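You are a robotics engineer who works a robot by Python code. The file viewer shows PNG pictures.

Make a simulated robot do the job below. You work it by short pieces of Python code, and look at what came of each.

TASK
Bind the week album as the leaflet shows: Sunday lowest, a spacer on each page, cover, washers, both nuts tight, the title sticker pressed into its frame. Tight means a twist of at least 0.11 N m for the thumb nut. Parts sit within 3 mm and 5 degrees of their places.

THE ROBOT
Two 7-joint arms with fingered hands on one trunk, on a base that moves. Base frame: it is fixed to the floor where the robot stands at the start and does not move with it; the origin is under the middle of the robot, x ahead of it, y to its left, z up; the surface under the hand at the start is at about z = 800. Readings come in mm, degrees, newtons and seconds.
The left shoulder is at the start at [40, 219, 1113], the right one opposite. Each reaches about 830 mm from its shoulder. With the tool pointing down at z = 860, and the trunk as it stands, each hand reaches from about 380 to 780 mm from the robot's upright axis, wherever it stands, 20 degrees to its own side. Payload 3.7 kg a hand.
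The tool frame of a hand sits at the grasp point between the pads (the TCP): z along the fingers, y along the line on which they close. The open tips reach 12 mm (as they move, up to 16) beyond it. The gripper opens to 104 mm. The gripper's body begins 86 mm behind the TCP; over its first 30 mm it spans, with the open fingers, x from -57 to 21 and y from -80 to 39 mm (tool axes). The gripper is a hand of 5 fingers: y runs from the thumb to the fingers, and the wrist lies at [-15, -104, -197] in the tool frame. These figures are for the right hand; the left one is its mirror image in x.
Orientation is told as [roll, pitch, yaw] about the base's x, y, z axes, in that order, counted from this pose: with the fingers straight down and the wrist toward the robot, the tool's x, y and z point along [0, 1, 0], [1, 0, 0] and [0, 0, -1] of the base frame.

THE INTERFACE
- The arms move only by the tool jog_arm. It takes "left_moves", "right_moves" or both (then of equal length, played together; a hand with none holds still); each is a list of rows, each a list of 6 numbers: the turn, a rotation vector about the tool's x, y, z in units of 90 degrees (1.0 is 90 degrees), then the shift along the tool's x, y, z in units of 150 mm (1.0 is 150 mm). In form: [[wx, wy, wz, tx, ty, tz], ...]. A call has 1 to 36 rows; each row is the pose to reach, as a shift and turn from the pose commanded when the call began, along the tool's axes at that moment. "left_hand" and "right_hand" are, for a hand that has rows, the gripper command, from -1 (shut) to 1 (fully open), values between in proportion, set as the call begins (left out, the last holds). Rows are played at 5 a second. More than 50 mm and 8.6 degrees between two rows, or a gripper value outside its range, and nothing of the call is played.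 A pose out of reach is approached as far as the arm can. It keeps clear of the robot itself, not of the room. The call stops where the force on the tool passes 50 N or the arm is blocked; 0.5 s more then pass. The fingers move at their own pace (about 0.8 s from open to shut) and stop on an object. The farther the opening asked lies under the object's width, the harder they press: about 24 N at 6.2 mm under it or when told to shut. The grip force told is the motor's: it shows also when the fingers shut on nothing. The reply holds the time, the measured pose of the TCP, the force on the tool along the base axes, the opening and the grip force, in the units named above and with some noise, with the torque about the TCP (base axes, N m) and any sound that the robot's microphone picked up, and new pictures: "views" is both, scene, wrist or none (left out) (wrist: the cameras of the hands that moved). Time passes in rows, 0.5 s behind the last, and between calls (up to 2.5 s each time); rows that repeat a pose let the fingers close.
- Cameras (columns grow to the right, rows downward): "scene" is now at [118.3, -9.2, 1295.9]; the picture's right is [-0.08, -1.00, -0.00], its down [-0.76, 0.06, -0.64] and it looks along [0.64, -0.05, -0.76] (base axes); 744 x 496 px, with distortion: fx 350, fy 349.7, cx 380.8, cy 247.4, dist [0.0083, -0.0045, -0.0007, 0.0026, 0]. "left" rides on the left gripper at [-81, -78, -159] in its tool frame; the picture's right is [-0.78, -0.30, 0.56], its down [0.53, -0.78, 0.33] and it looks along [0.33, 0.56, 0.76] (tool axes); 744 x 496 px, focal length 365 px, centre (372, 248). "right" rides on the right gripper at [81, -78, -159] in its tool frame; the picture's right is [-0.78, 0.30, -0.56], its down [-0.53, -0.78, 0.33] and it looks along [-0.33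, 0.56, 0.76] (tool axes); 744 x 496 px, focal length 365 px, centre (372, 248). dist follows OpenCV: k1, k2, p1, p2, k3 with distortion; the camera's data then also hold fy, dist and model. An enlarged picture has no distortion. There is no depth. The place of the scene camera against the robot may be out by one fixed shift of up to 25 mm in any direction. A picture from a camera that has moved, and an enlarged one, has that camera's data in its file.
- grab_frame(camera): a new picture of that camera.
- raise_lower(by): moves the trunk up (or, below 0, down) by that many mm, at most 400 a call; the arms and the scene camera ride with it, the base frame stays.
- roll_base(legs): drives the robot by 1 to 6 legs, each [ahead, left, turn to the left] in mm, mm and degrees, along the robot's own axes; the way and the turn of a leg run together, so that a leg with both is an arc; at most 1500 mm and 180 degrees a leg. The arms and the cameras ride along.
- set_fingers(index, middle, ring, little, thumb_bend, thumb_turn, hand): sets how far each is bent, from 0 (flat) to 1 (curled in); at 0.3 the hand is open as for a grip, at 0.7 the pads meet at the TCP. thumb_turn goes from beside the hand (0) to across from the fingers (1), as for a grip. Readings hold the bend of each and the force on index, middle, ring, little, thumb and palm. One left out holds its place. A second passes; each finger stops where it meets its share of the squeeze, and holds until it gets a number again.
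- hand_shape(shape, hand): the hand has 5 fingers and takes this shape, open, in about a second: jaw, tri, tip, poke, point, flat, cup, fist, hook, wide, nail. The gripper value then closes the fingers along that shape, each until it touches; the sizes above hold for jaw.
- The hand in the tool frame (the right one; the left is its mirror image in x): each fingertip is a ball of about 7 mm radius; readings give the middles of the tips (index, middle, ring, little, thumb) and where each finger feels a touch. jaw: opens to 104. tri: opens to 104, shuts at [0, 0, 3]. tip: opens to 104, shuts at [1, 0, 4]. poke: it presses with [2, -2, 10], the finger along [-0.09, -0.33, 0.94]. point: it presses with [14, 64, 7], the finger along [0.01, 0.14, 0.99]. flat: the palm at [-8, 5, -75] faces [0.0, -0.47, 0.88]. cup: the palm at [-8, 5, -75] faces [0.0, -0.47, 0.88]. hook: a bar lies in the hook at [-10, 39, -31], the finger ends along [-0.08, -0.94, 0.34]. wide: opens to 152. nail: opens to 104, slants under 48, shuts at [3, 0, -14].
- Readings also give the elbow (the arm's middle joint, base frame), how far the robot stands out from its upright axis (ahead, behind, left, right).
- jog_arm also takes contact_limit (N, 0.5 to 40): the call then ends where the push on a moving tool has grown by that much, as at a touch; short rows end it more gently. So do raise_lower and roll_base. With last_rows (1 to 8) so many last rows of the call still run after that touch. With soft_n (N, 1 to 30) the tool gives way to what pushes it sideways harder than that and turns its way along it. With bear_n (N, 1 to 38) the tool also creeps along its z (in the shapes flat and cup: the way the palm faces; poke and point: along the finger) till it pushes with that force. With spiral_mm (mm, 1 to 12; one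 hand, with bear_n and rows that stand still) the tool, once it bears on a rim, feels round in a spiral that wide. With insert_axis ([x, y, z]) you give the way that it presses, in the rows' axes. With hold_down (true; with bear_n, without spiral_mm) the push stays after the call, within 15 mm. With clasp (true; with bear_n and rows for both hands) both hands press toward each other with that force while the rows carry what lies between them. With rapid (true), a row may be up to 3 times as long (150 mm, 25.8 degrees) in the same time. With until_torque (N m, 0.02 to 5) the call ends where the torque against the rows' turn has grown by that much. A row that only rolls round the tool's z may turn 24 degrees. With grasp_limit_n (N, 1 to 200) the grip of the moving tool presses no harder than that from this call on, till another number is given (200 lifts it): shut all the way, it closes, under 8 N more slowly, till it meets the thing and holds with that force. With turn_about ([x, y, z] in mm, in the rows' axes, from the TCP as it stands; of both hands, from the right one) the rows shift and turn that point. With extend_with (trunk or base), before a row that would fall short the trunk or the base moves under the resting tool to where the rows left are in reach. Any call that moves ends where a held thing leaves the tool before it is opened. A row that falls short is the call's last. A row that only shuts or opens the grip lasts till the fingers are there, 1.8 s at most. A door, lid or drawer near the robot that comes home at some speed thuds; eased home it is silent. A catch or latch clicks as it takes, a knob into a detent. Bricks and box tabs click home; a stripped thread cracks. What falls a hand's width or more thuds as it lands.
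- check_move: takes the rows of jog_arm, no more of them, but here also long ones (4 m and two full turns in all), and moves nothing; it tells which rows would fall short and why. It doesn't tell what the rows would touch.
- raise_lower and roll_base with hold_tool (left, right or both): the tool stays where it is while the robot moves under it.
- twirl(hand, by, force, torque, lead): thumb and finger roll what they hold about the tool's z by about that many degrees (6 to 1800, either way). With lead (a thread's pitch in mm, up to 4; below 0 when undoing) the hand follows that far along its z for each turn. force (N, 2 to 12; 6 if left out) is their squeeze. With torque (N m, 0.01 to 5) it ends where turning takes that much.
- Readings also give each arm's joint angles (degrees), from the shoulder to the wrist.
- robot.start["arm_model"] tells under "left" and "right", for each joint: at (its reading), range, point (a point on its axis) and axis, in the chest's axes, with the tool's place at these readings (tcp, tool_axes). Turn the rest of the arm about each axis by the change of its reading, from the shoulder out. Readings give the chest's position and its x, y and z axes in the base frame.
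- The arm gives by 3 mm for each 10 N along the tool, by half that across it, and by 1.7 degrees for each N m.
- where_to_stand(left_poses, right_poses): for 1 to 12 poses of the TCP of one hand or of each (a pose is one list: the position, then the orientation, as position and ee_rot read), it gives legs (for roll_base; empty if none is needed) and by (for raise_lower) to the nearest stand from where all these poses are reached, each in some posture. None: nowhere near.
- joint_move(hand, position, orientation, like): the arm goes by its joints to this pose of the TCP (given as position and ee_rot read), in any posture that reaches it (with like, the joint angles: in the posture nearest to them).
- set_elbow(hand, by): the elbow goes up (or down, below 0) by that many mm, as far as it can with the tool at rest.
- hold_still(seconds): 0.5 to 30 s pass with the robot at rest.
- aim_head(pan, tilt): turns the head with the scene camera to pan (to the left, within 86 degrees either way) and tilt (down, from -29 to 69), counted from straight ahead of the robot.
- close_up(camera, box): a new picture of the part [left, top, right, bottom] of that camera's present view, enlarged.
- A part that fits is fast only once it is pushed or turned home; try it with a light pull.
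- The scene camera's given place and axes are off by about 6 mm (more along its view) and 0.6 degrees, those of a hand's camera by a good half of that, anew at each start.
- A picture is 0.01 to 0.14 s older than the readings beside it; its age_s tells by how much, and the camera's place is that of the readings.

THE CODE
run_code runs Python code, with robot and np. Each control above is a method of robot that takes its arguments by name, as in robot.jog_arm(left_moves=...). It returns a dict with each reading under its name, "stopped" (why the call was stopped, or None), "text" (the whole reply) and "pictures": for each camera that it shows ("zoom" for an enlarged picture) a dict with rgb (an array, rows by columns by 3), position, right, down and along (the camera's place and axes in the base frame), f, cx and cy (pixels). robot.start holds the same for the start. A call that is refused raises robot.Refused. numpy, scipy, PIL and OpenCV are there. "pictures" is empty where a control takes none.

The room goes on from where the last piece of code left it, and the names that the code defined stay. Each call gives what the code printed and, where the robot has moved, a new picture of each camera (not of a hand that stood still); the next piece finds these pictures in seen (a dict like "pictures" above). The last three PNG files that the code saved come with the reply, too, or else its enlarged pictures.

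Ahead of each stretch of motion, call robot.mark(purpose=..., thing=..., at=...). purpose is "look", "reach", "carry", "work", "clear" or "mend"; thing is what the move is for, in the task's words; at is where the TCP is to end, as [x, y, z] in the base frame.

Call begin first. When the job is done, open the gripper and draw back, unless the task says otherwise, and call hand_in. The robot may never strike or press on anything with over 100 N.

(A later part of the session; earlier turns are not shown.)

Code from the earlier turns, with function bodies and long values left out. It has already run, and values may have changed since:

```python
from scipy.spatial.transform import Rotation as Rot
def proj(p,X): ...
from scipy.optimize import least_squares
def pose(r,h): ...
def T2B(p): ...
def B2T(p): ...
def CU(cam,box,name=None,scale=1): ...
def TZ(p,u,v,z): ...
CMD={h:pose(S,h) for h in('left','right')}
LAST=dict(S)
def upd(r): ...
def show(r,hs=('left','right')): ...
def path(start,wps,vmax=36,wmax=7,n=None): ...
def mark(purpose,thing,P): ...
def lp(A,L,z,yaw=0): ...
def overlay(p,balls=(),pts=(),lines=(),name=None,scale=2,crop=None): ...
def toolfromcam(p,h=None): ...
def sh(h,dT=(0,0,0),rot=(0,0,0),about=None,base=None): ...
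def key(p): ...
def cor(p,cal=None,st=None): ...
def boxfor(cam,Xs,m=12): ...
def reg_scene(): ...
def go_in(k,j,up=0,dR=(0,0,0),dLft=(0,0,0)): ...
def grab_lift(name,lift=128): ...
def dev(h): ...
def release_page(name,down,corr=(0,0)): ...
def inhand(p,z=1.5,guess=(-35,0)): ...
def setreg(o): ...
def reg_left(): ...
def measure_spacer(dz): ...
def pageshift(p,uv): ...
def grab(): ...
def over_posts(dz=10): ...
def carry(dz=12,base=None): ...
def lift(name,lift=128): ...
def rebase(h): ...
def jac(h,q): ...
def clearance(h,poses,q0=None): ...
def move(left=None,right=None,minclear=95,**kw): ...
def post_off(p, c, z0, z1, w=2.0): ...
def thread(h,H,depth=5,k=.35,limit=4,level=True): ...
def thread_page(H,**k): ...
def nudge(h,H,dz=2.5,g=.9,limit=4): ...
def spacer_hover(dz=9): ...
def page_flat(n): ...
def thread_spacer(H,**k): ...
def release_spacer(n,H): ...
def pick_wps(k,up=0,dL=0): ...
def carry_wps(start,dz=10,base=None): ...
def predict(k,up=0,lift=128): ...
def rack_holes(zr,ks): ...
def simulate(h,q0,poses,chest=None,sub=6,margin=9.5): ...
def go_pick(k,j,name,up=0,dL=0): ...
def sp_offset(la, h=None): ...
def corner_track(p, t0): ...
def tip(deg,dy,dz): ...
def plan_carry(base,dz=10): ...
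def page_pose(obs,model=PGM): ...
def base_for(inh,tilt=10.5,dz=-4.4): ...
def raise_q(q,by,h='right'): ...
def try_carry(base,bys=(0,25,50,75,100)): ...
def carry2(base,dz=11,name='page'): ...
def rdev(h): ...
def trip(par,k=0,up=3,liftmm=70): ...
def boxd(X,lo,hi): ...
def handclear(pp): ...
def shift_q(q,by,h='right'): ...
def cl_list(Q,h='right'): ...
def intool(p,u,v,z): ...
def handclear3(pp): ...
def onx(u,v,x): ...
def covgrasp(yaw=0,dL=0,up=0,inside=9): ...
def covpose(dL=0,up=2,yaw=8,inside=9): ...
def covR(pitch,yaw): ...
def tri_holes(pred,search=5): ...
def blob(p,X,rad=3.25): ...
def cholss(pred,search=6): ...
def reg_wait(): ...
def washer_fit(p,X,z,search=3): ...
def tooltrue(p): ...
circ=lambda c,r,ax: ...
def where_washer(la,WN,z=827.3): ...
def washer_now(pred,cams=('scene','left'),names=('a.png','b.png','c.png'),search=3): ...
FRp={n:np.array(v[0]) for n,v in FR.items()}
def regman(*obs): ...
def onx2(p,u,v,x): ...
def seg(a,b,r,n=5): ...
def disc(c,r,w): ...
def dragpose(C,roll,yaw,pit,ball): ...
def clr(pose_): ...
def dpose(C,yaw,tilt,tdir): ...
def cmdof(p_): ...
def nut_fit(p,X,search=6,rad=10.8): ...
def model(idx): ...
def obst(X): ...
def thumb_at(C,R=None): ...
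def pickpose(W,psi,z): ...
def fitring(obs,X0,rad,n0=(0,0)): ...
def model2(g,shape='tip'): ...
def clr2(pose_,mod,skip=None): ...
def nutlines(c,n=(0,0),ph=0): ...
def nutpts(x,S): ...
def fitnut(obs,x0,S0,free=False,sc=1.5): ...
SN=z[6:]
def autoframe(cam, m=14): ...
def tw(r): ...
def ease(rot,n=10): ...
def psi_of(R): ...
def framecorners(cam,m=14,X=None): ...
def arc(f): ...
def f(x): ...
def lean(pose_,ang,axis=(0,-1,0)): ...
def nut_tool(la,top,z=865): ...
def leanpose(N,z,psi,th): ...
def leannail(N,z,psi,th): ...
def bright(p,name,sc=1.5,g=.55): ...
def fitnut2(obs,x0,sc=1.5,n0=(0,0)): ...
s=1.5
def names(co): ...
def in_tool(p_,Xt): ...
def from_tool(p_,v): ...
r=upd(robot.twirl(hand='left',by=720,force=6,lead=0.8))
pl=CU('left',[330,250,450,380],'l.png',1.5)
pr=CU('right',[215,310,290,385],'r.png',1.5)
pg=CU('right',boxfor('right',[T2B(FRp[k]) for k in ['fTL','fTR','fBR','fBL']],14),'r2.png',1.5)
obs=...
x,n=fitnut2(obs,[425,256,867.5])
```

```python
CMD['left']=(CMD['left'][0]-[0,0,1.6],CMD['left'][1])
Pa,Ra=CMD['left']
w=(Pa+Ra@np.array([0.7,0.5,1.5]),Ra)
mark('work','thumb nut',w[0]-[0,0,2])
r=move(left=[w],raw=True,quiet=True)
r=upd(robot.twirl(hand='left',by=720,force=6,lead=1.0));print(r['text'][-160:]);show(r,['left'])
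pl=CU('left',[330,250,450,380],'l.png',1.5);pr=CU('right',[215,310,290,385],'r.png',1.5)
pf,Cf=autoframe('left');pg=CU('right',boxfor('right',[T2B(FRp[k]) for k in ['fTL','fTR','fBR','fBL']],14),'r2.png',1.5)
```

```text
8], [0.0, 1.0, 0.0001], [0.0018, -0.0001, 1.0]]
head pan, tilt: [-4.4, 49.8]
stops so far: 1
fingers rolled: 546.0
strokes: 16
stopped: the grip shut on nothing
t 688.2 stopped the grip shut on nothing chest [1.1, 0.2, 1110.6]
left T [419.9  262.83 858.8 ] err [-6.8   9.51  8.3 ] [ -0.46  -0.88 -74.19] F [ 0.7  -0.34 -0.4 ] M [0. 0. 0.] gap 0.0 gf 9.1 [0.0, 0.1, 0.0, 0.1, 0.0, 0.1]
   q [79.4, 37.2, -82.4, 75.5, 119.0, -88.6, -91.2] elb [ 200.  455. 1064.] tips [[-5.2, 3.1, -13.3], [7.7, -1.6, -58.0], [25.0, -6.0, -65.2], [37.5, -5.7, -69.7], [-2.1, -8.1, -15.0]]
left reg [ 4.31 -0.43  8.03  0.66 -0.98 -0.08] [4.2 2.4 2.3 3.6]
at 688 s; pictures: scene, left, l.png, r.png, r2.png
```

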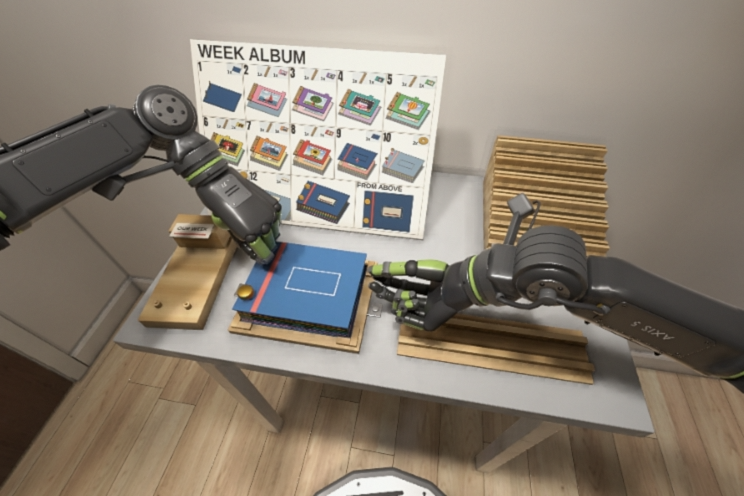

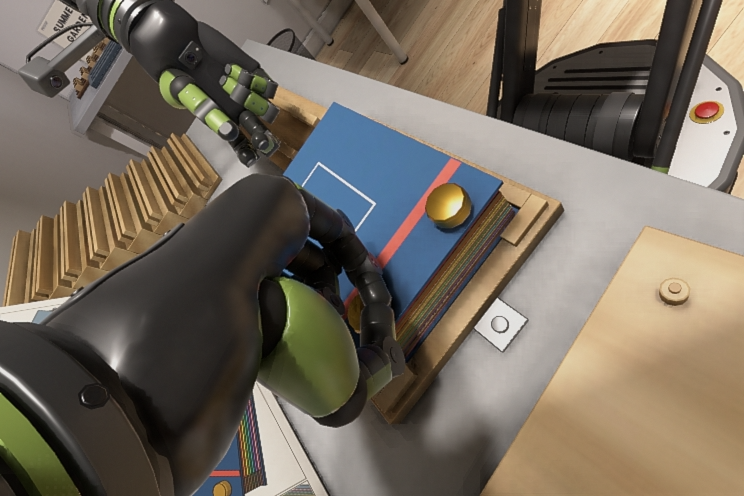

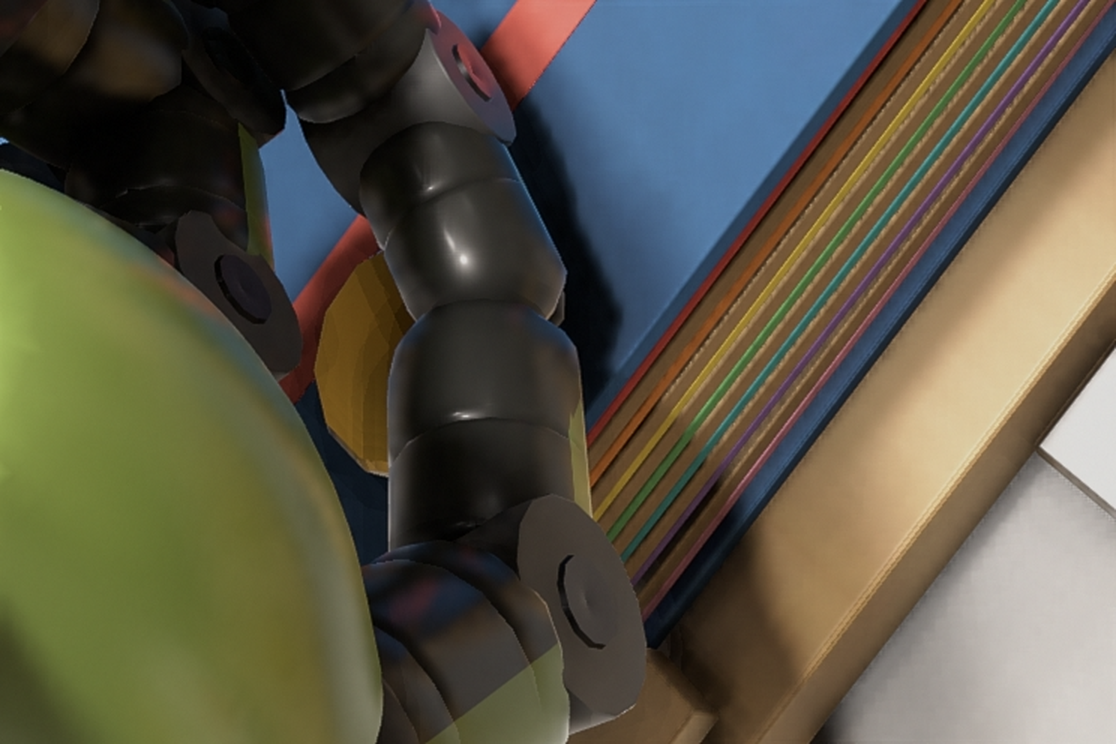

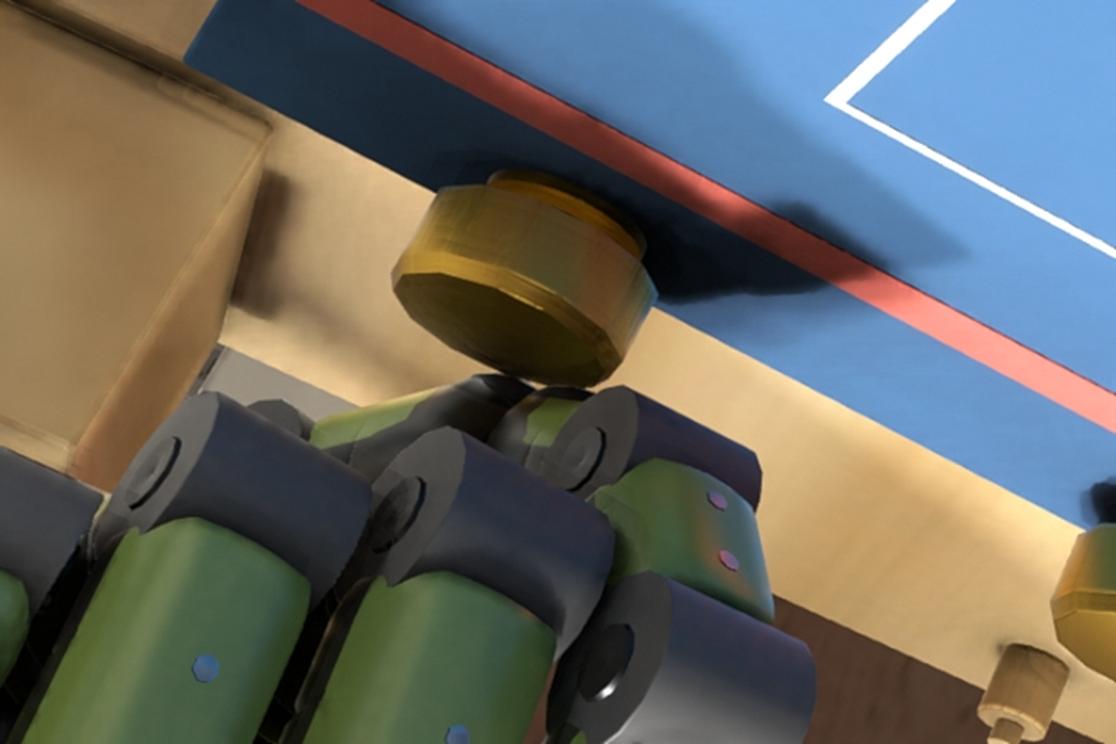

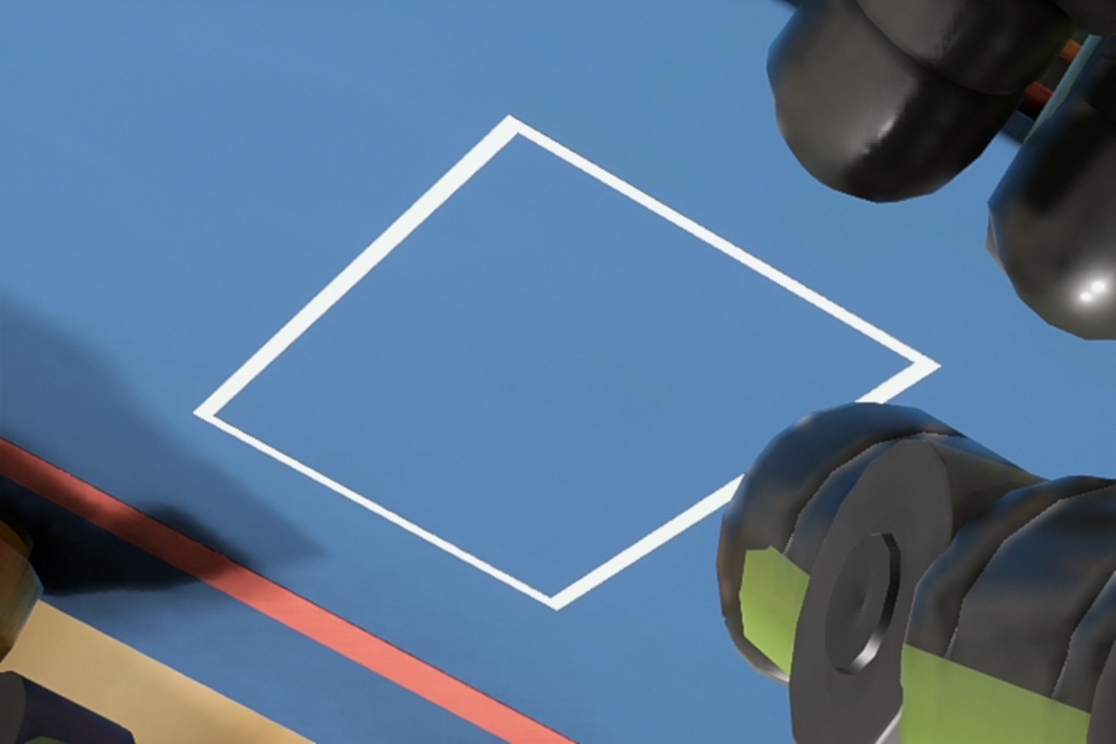

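```python
print(r['text'][:200]); print([l for l in r['text'].split('\n') if 'sound' in l or 'touch' in l])
regman((pg,'fTL',193/s,412/s),(pg,'fTR',509/s,114/s),(pg,'fBR',941/s,366/s),(pg,'fBL',558/s,611/s))
obs=[(pr,[[(393,290),(410,272),(470,277),(535,303),(585,335),(606,366),(590,385),(540,384),(480,362),(420,325)],[(405,257),(470,258),(545,283),(600,322),(622,360)],[(441,186),(495,186),(560,210),(618,245),(656,290)]])]
x,n=fitnut2(obs,[425,256,865.5])
overlay(pr,lines=[np.r_[g,g[:1]] for g in nutpts(x,SN)],name='r.png',scale=1.5)
ps=CU('scene',[130,200,400,380],'s.png',1.5)
pn=CU('right',[270,345,345,420],'r2.png',1.5)
```

```text
clock: 688.2
left_position: [470.2, 155.9, 858.8]
left_ee_rot: [0.7, -0.6, -127.9]
left_force: [0.6, -0.5, -0.4]
left_mean force: [0.01, 0.17, 0.03]
left_moment: [0.0, 0.0, 0.0]
left_finger_gap: 0.0
l
[]
right reg [ 0.48  1.27  0.06  0.1  -0.18 -0.19] [0.2 0.5 0.4 0.4]
nut [424.62 259.28 865.06  -0.02  -0.03  15.7 ] tilt deg [-1.2 -1.4] bottom [424.84 259.54 854.56] rms 0.13
at 688 s; pictures: r.png, s.png, r2.png
```

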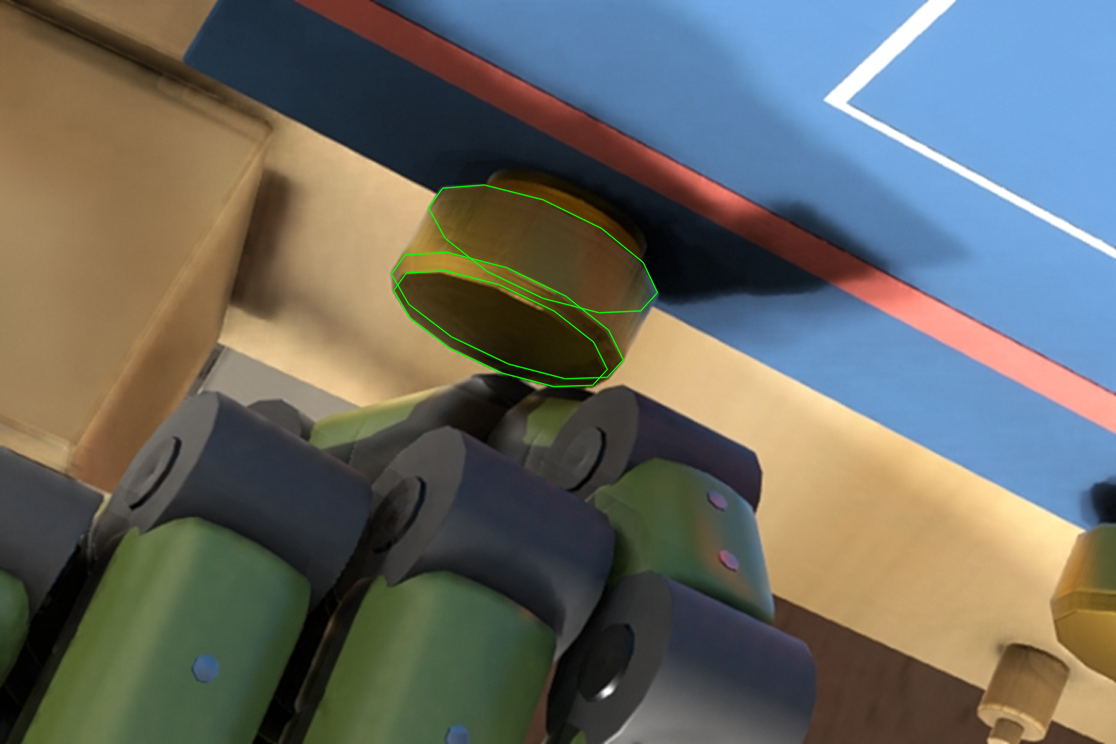

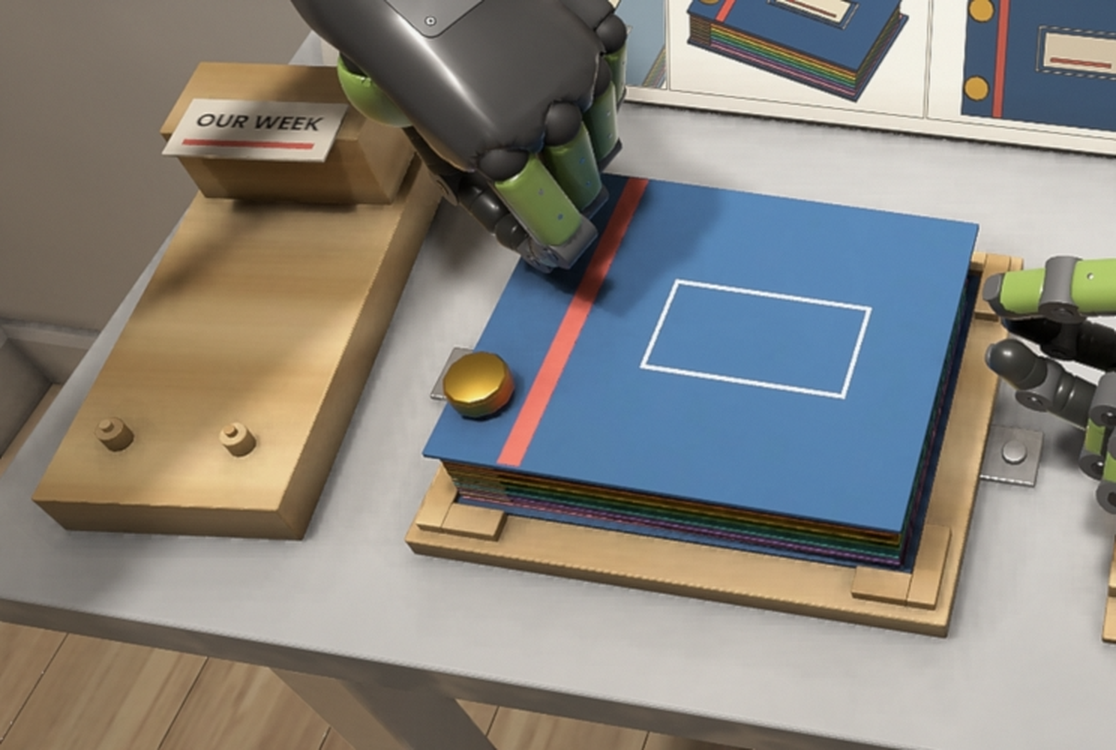

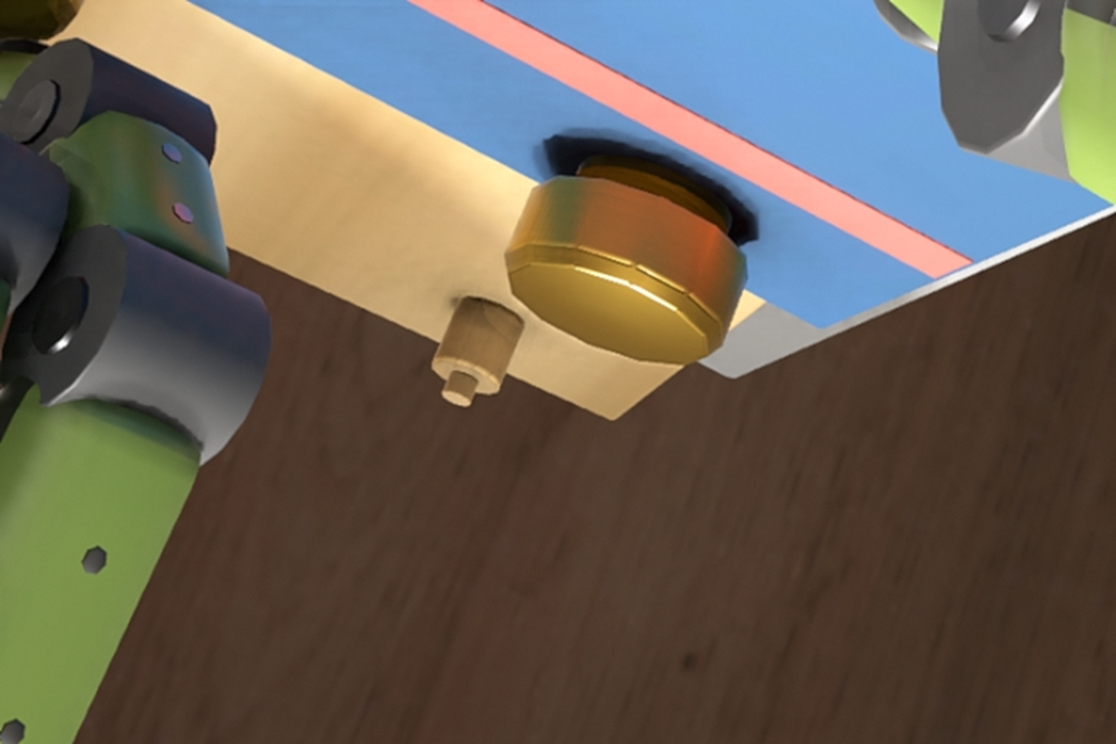

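```python
def fitnut3(obs,x0,L,sc=1.5):
    def f(y):
        xx=np.r_[y[0],L,y[1],0,0,y[2]];Rg=nutpts(xx,SN);out=[]
        for p_,rings in obs:
            q=cor(p_);ppm=q['f']/np.linalg.norm(T2B(xx[:3])-q['position'])
            for k,uvs in enumerate(rings):
                if not len(uvs): continue
                U_=proj(q,Rg[k]);V_=np.roll(U_,-1,0)-U_
                for uv in np.array(uvs)/sc:
                    t=np.clip(((uv-U_)*V_).sum(1)/(V_*V_).sum(1),0,1);D=uv-U_-t[:,None]*V_;d=np.linalg.norm(D,axis=1);j=d.argmin()
                    out.append(d[j]*np.sign(np.cross(V_[j],D[j]))/ppm)
        return np.array(out)
    b=min((least_squares(f,np.r_[x0,ph],loss='soft_l1',f_scale=.15) for ph in(0,8,15,22)),key=lambda z:z.cost);print(b.x,np.sqrt((b.fun**2).mean()));return b.x
fitnut3(obs,[425,865.5],256.2)
obsn=[(pn,[[(510,285),(528,264),(580,263),(640,285),(690,318),(706,345),(690,362),(640,360),(580,342),(530,312)],[(523,245),(580,245),(640,266),(700,305),(724,335)],[(535,187),(560,177),(612,180),(670,205),(722,240),(746,275)]])]
fitnut3(obsn,[355.7,865],257.15)
reg_scene()
pc,Cs=framecorners('scene')
print([TZ(pc,*c,853.6).round(2) for c in Cs]);print([FRp[k] for k in ['fTL','fTR','fBR','fBL']])
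a=CU('scene',[222,300,272,345],'a.png',1.2);b=CU('scene',[322,315,372,360],'b.png',1.2);c_=CU('left',[360,180,580,430],'c.png',1.5)
```

```text
[424.88 866.08  23.66] 0.18924291599233253
[354.9  865.57   8.75] 0.26719632738736065
scene reg [ 0.    0.09 -0.03 -0.01 -0.   -0.  ] {'c1': 0.5, 'c2': 0.2, 'c3': 0.1, 'jNL': 0.2}
[array([415.47, 206.23, 853.6 ]), array([414.39, 129.91, 853.6 ]), array([374.26, 130.55, 853.6 ]), array([375.3 , 206.89, 853.6 ])]
[array([414.68, 205.42, 853.73]), array([413.38, 129.13, 853.87]), array([373.46, 129.89, 853.54]), array([374.63, 206.2 , 853.53])]
at 688 s; pictures: a.png, b.png, c.png
```

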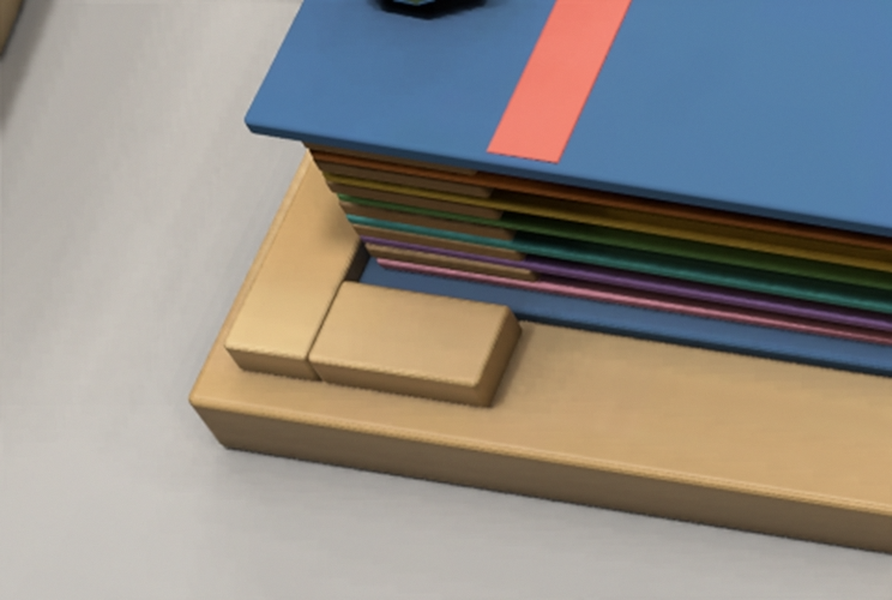

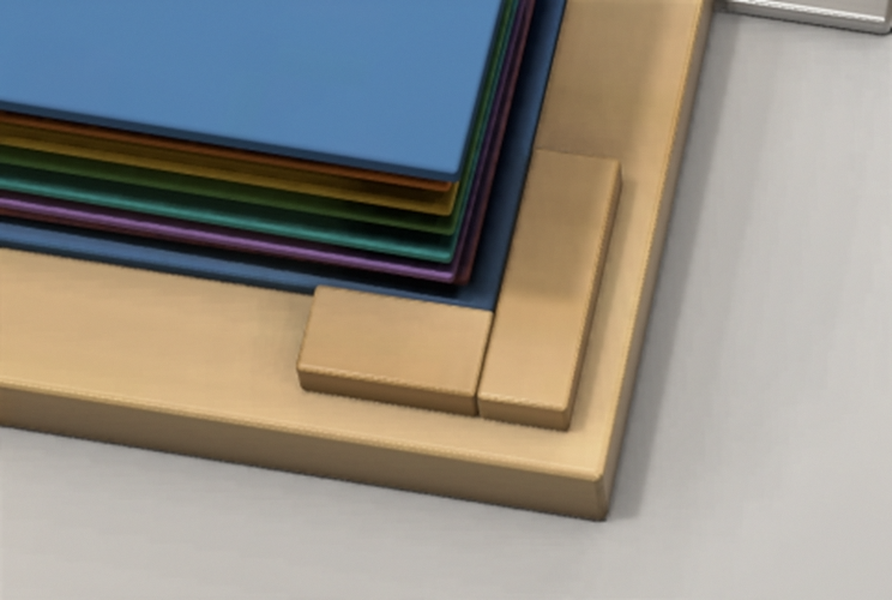

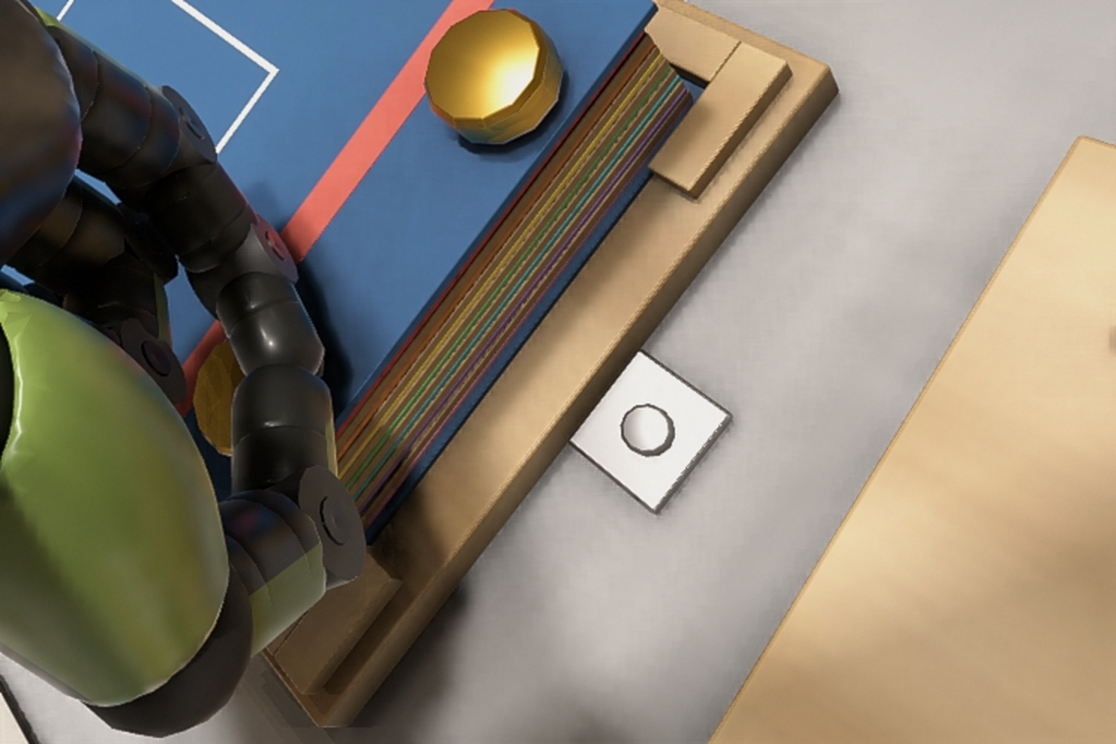

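```python
a=CU('right',[238,322,272,352]);bright(a,'a.png')
b=CU('right',[286,352,320,384]);bright(b,'b.png')
```

```text
at 688 s; pictures: a.png, b.png
```

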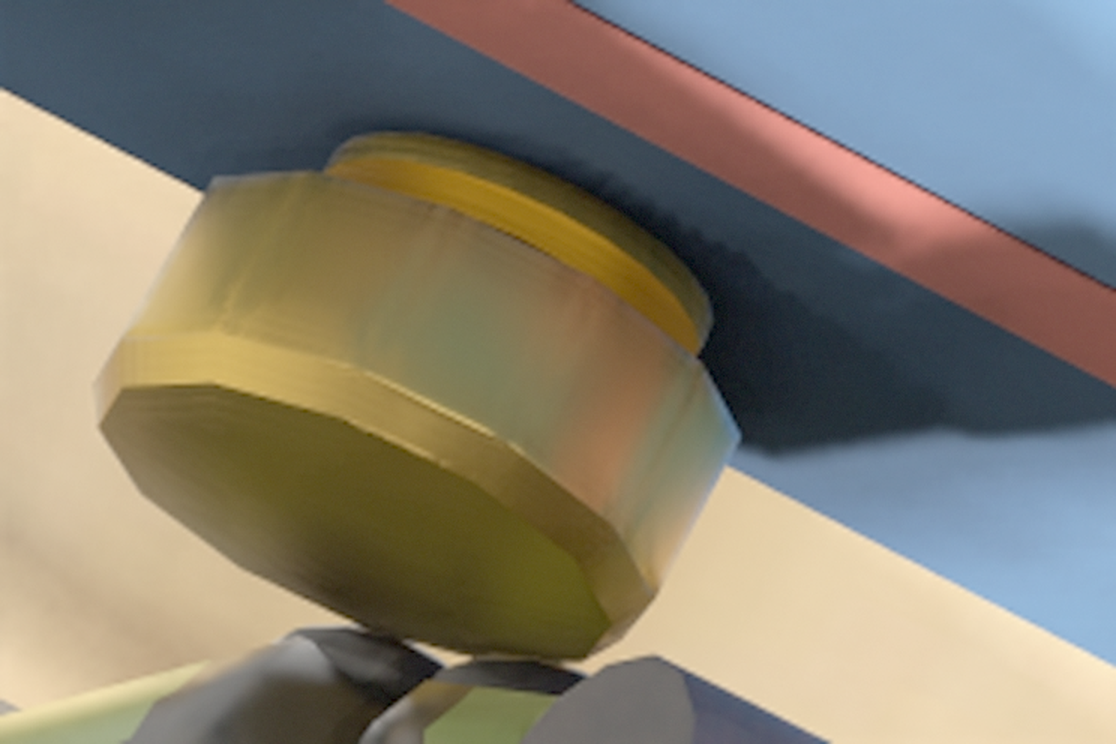

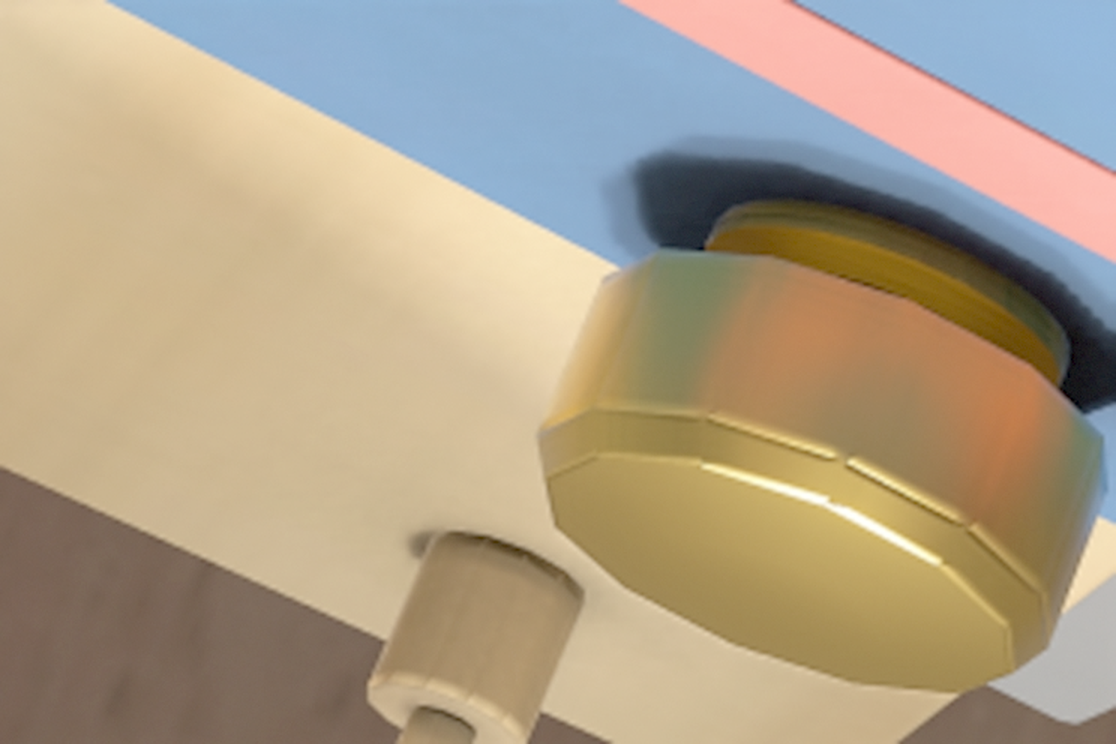

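```python
CMD['left']=pose(LAST,'left');rebase('left')
NFp=np.array([425.6,256.9])
def tripose(N,z,psi,th=-4,ax=(0,1.5)):
    P_,R_=lp(N[0],N[1],z,psi);R2=R_@Rot.from_rotvec(np.radians([th,0,0])).as_matrix()
    return (P_-R2@np.array([ax[0],ax[1],0]),R2)
w=tripose(NFp,888,39)
print('thumb z rel',B2T(w[1]@np.array([0,-18,3.])),'index',B2T(w[1]@np.array([0,18,3.])))
w=(w[0]-T2B([2.2,2.5,-1.2]),w[1])
w0=sh('left',dT=(1,-1,9),rot=(0,0,8))
ws=[w0,w]
move(left=ws,check=True);c,Q,E=clearance('left',path(CMD['left'],ws));print(c,Q[-1],E[-1])
```

```text
thumb z rel [-11.17  13.79  -4.25] index [ 11.43 -14.12  -1.74]
11 every row is in reach
left fingertips at the last pose, as now bent (base frame): [[471.0, 145.0, 901.0], [479.0, 158.0, 945.0], [493.0, 168.0, 952.0], [504.0, 174.0, 957.0], [469.0, 156.0, 901.0]]
258.951488024441 [ 82.43  56.22 -86.23 106.47  97.71 -49.41 -19.29] [ 112.5   514.64 1086.37]
at 688 s; pictures: scene
```

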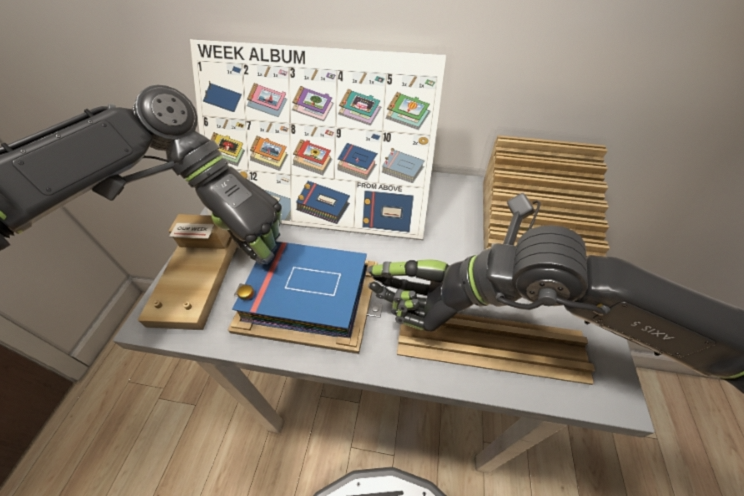

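```python
mark('reach','thumb nut',w[0])
r=move(left=ws,lg=40,quiet=True)
r=upd(robot.hand_shape(shape='tri',hand='left'));show(r,['left'])
pl=CU('left',[350,230,470,360],'l.png',1.5);pf,Cf=autoframe('left')
```

```text
t 691.7 stopped None chest [1.3, 0.4, 1111.8]
left T [426.46 256.6  887.6 ] err [ 4.    1.04 -1.5 ] [-0.17 -0.27 -0.49] F [-0.19  0.78  0.8 ] M [-0.03  0.04 -0.01] gap 92.8 gf 0.1 [0.0, 0.0, 0.0, 0.0, 0.0, 0.0]
   q [81.3, 56.1, -85.4, 105.5, 98.4, -49.3, -21.2] elb [ 116.  511. 1086.] tips [[-8.1, 57.5, 3.4], [9.5, 51.7, 4.3], [24.9, -7.0, -54.7], [35.8, -8.3, -62.3], [-1.4, -58.3, 1.5]]
left reg [1.34 0.97 0.45 0.14 0.06 0.01] [0.6 1.  0.9 0.7]
at 692 s; pictures: scene, left, l.png
```

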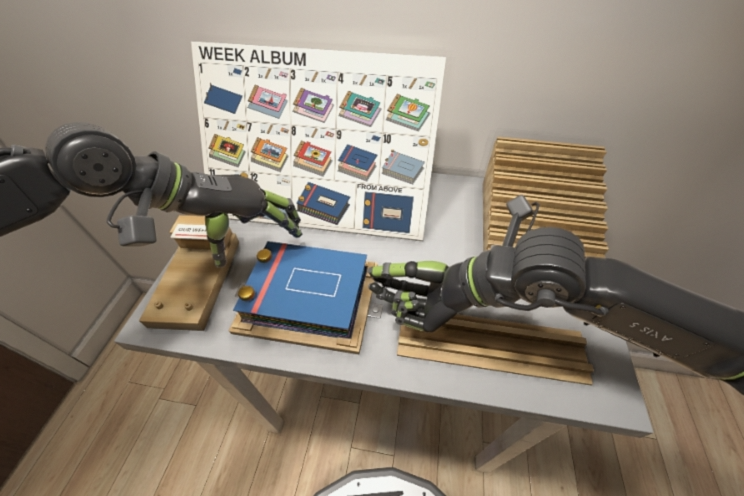

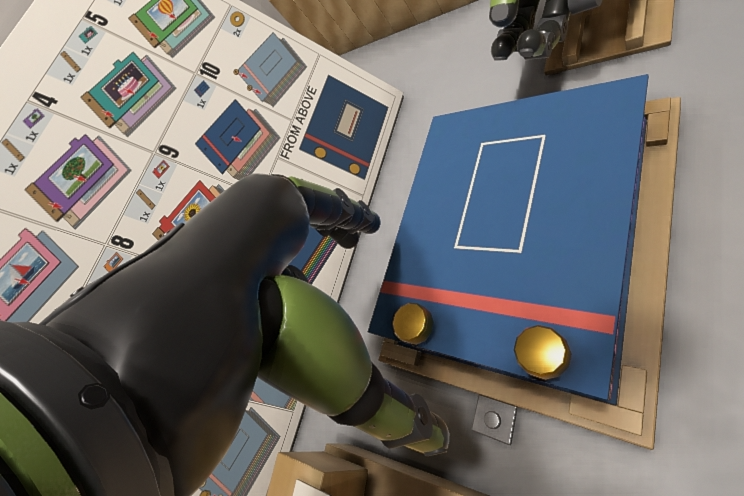

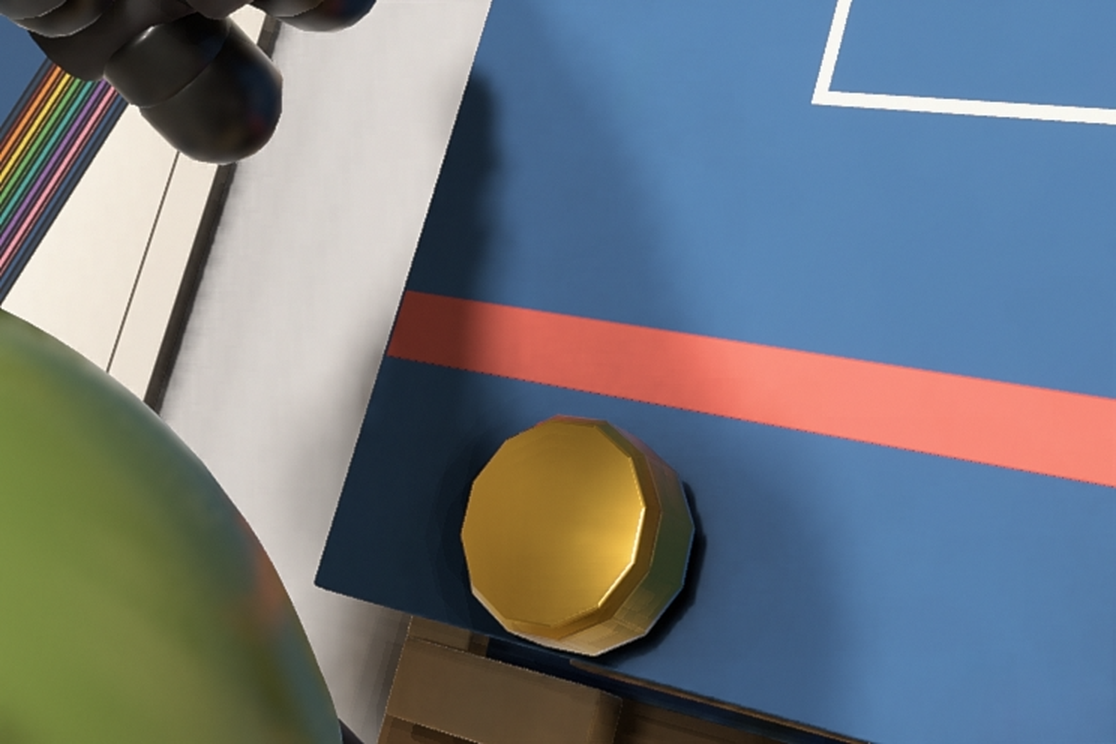

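```python
ol=(pl,[[(548,424),(597,425),(632,457),(646,507),(633,563),(600,608),(550,627),(504,622),(472,587),(461,536),(472,483),(505,441)],[(643,458),(660,512),(649,572),(612,617),(560,641)],[(678,476),(694,530),(682,590),(646,635),(596,656)]])
x,n=fitnut2([ol]+obs,[425,256,865.5]);print(in_tool(pl,x[:3]))
overlay(pl,lines=[np.r_[g,g[:1]] for g in nutpts(x,SN)],name='l.png',scale=1.5)
Pt_,Rt_=toolfromcam(pl);print(psi_of(Rt_),psi_of(CMD['left'][1]))
ya=from_tool(pl,[0,100,0])-from_tool(pl,[0,0,0]);ya=B2T(ya);print('true psi',np.degrees(np.arctan2(ya[0],-ya[1])),'true tcp',B2T(from_tool(pl,[0,0,0])),'axis pt',B2T(from_tool(pl,[0,1.5,0])))
```

```text
nut [424.9  256.29 866.09  -0.02  -0.02  18.31] tilt deg [-0.9 -1.1] bottom [425.06 256.5  855.59] rms 0.13
[-1.36 -0.49 20.4 ]
38.50629166533303 39.000000000000014
true psi 38.401740825180894 true tcp [425.33 257.99 886.47] axis pt [426.26 256.82 886.58]
at 692 s; pictures: l.png
```

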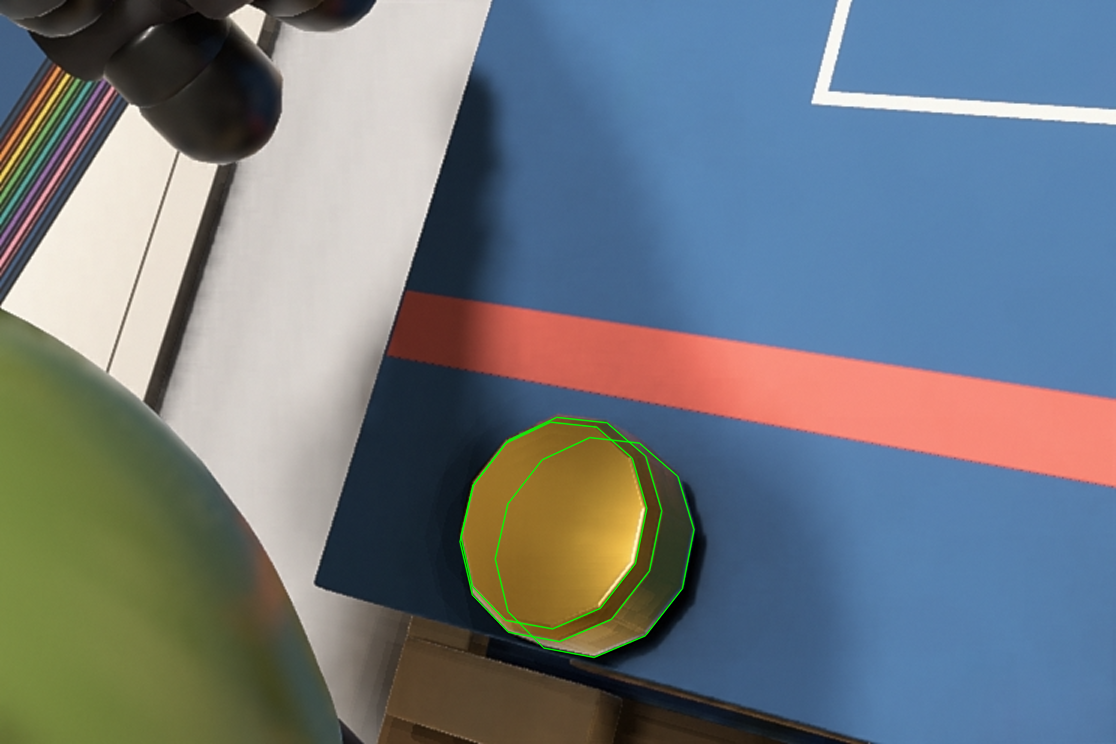

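```python
pl2=CU('left',[495,310,590,395],'l.png',1.5)
pw=CU('left',[375,290,450,355]);bright(pw,'l2.png')
```

```text
at 695 s; pictures: l.png, l2.png
```

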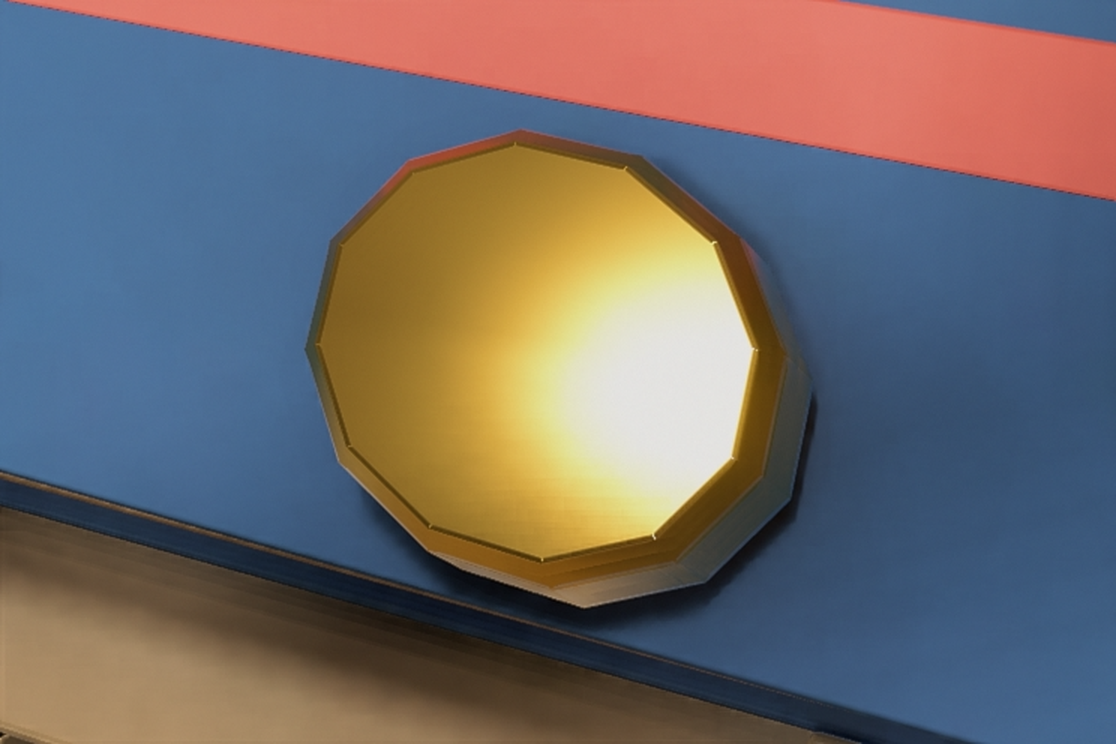

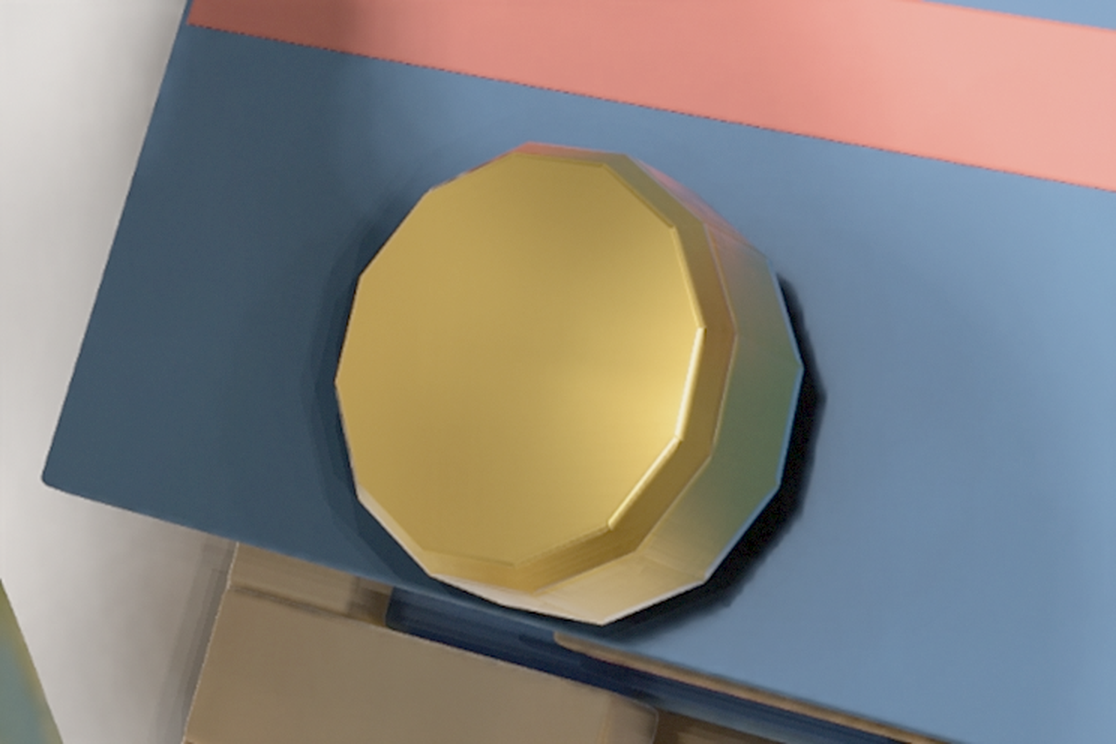

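```python
print(key(pl2)==key(pl))
if key(pl2)!=key(pl): autoframe('left')
on=(pl2,[[(516,143),(626,167),(715,243),(755,349),(733,458),(654,537),(542,560),(431,526),(349,446),(318,345),(342,244),(414,171)],[(521,130),(643,157),(742,240),(786,355),(763,474),(677,560),(553,586),(430,551),(339,461),(306,347),(332,240),(409,160)],[(812,385),(790,497),(706,582),(585,607),(462,570)]])
xn,nn=fitnut2([on]+obsn,[355.5,257.3,865.3])
print(np.hypot(*(xn[:2]-x[:2])))
of=(pw,[[(520,153),(608,166),(672,226),(702,328),(680,437),(611,527),(517,565),(421,548),(358,486),(336,384),(360,277),(430,192)],[(627,154),(704,224),(735,334),(711,457),(634,552),(530,593)],[(768,262),(803,370),(780,485),(704,581),(603,624)]])
xf,nf=fitnut2([of]+obs,[425,256,866])
```

```text
False
left reg [1.31 1.01 0.43 0.14 0.06 0.01] [0.6 1.  0.9 0.7]
nut [355.02 256.64 865.78  -0.    -0.02  12.82] tilt deg [-0.3 -1.4] bottom [355.07 256.9  855.29] rms 0.17
69.87962548388116
nut [424.91 256.23 866.11  -0.02  -0.02  18.27] tilt deg [-0.9 -1. ] bottom [425.08 256.42 855.61] rms 0.12
at 697 s; pictures: 1600_zoom.png
```

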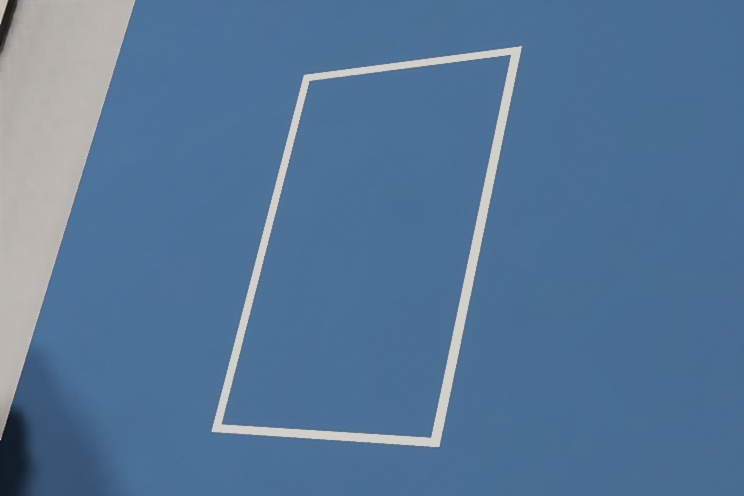

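```python
pz=CU('left',[330,250,450,380])
for zt in(-3,-2,-1,0,1,2): print(zt,proj(cor(pz),from_tool(pz,[0,1.5,zt]))*1.5,proj(cor(pz),from_tool(pz,[0.5,1.5,zt]))*1.5)
```

```text
-3 [521.71 349.75] [517.43 352.36]
-2 [527.56 351.94] [523.29 354.54]
-1 [533.37 354.11] [529.1 356.7]
0 [539.12 356.26] [534.87 358.84]
1 [544.84 358.4 ] [540.6  360.97]
2 [550.5  360.52] [546.28 363.08]
at 699 s; pictures: 1601_zoom.png
```

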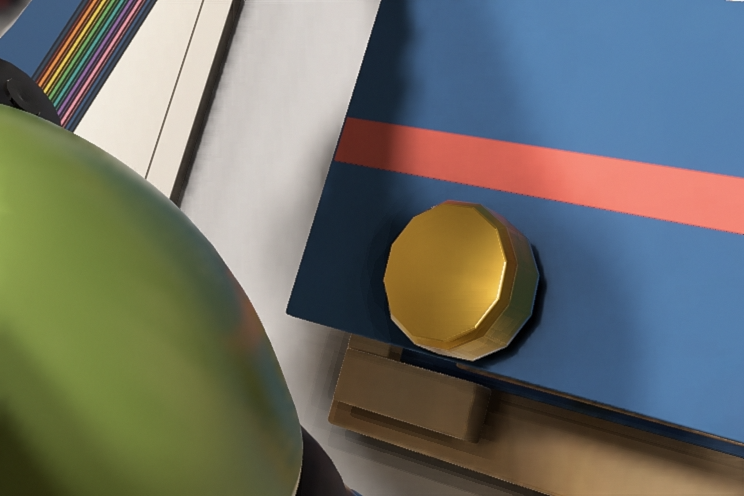

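```python
AX=np.array([0.2,1.5,-0.3])
cur=B2T(from_tool(pl,AX));Pa,Ra=CMD['left']
w=sh('left',dT=np.array([424.9,256.26,866.1])-cur,rot=(0,0,-5.0),about=Pa+Ra@AX)
w1=(w[0]+[0,0,10],w[1])
mark('reach','thumb nut',w[0])
r=move(left=[w1,w],lg=33,vmax=7,contact_limit=3)
pl=CU('left',[330,250,450,380],'l.png',1.5);pr=CU('right',[215,310,290,385],'r.png',1.5);pf,Cf=autoframe('left')
print(in_tool(pl,xf[:3]))
```

```text
t 700.7 stopped None chest [1.3, 0.4, 1111.8]
left T [423.94 256.4  865.  ] err [ 2.89  1.44 -3.31] [-0.19 -0.61 -0.27] F [-0.73  0.44 -0.2 ] M [-0.01  0.02 -0.01] gap 34.1 gf 0.0 [0.1, 0.0, 0.0, 0.0, 0.0, 0.0]
   q [78.0, 55.2, -84.9, 103.2, 101.1, -49.0, -29.8] elb [ 114.  512. 1075.] tips [[-8.5, 23.3, 4.3], [9.1, 24.1, 4.1], [24.9, -7.0, -54.7], [35.8, -8.3, -62.3], [0.6, -25.0, 3.3]]
left reg [ 1.64 -0.48  1.05  0.27  0.02  0.03] [0.6 0.8 0.8 0.5]
[ 0.56  1.67 -1.79]
at 701 s; pictures: scene, left, l.png, r.png
```

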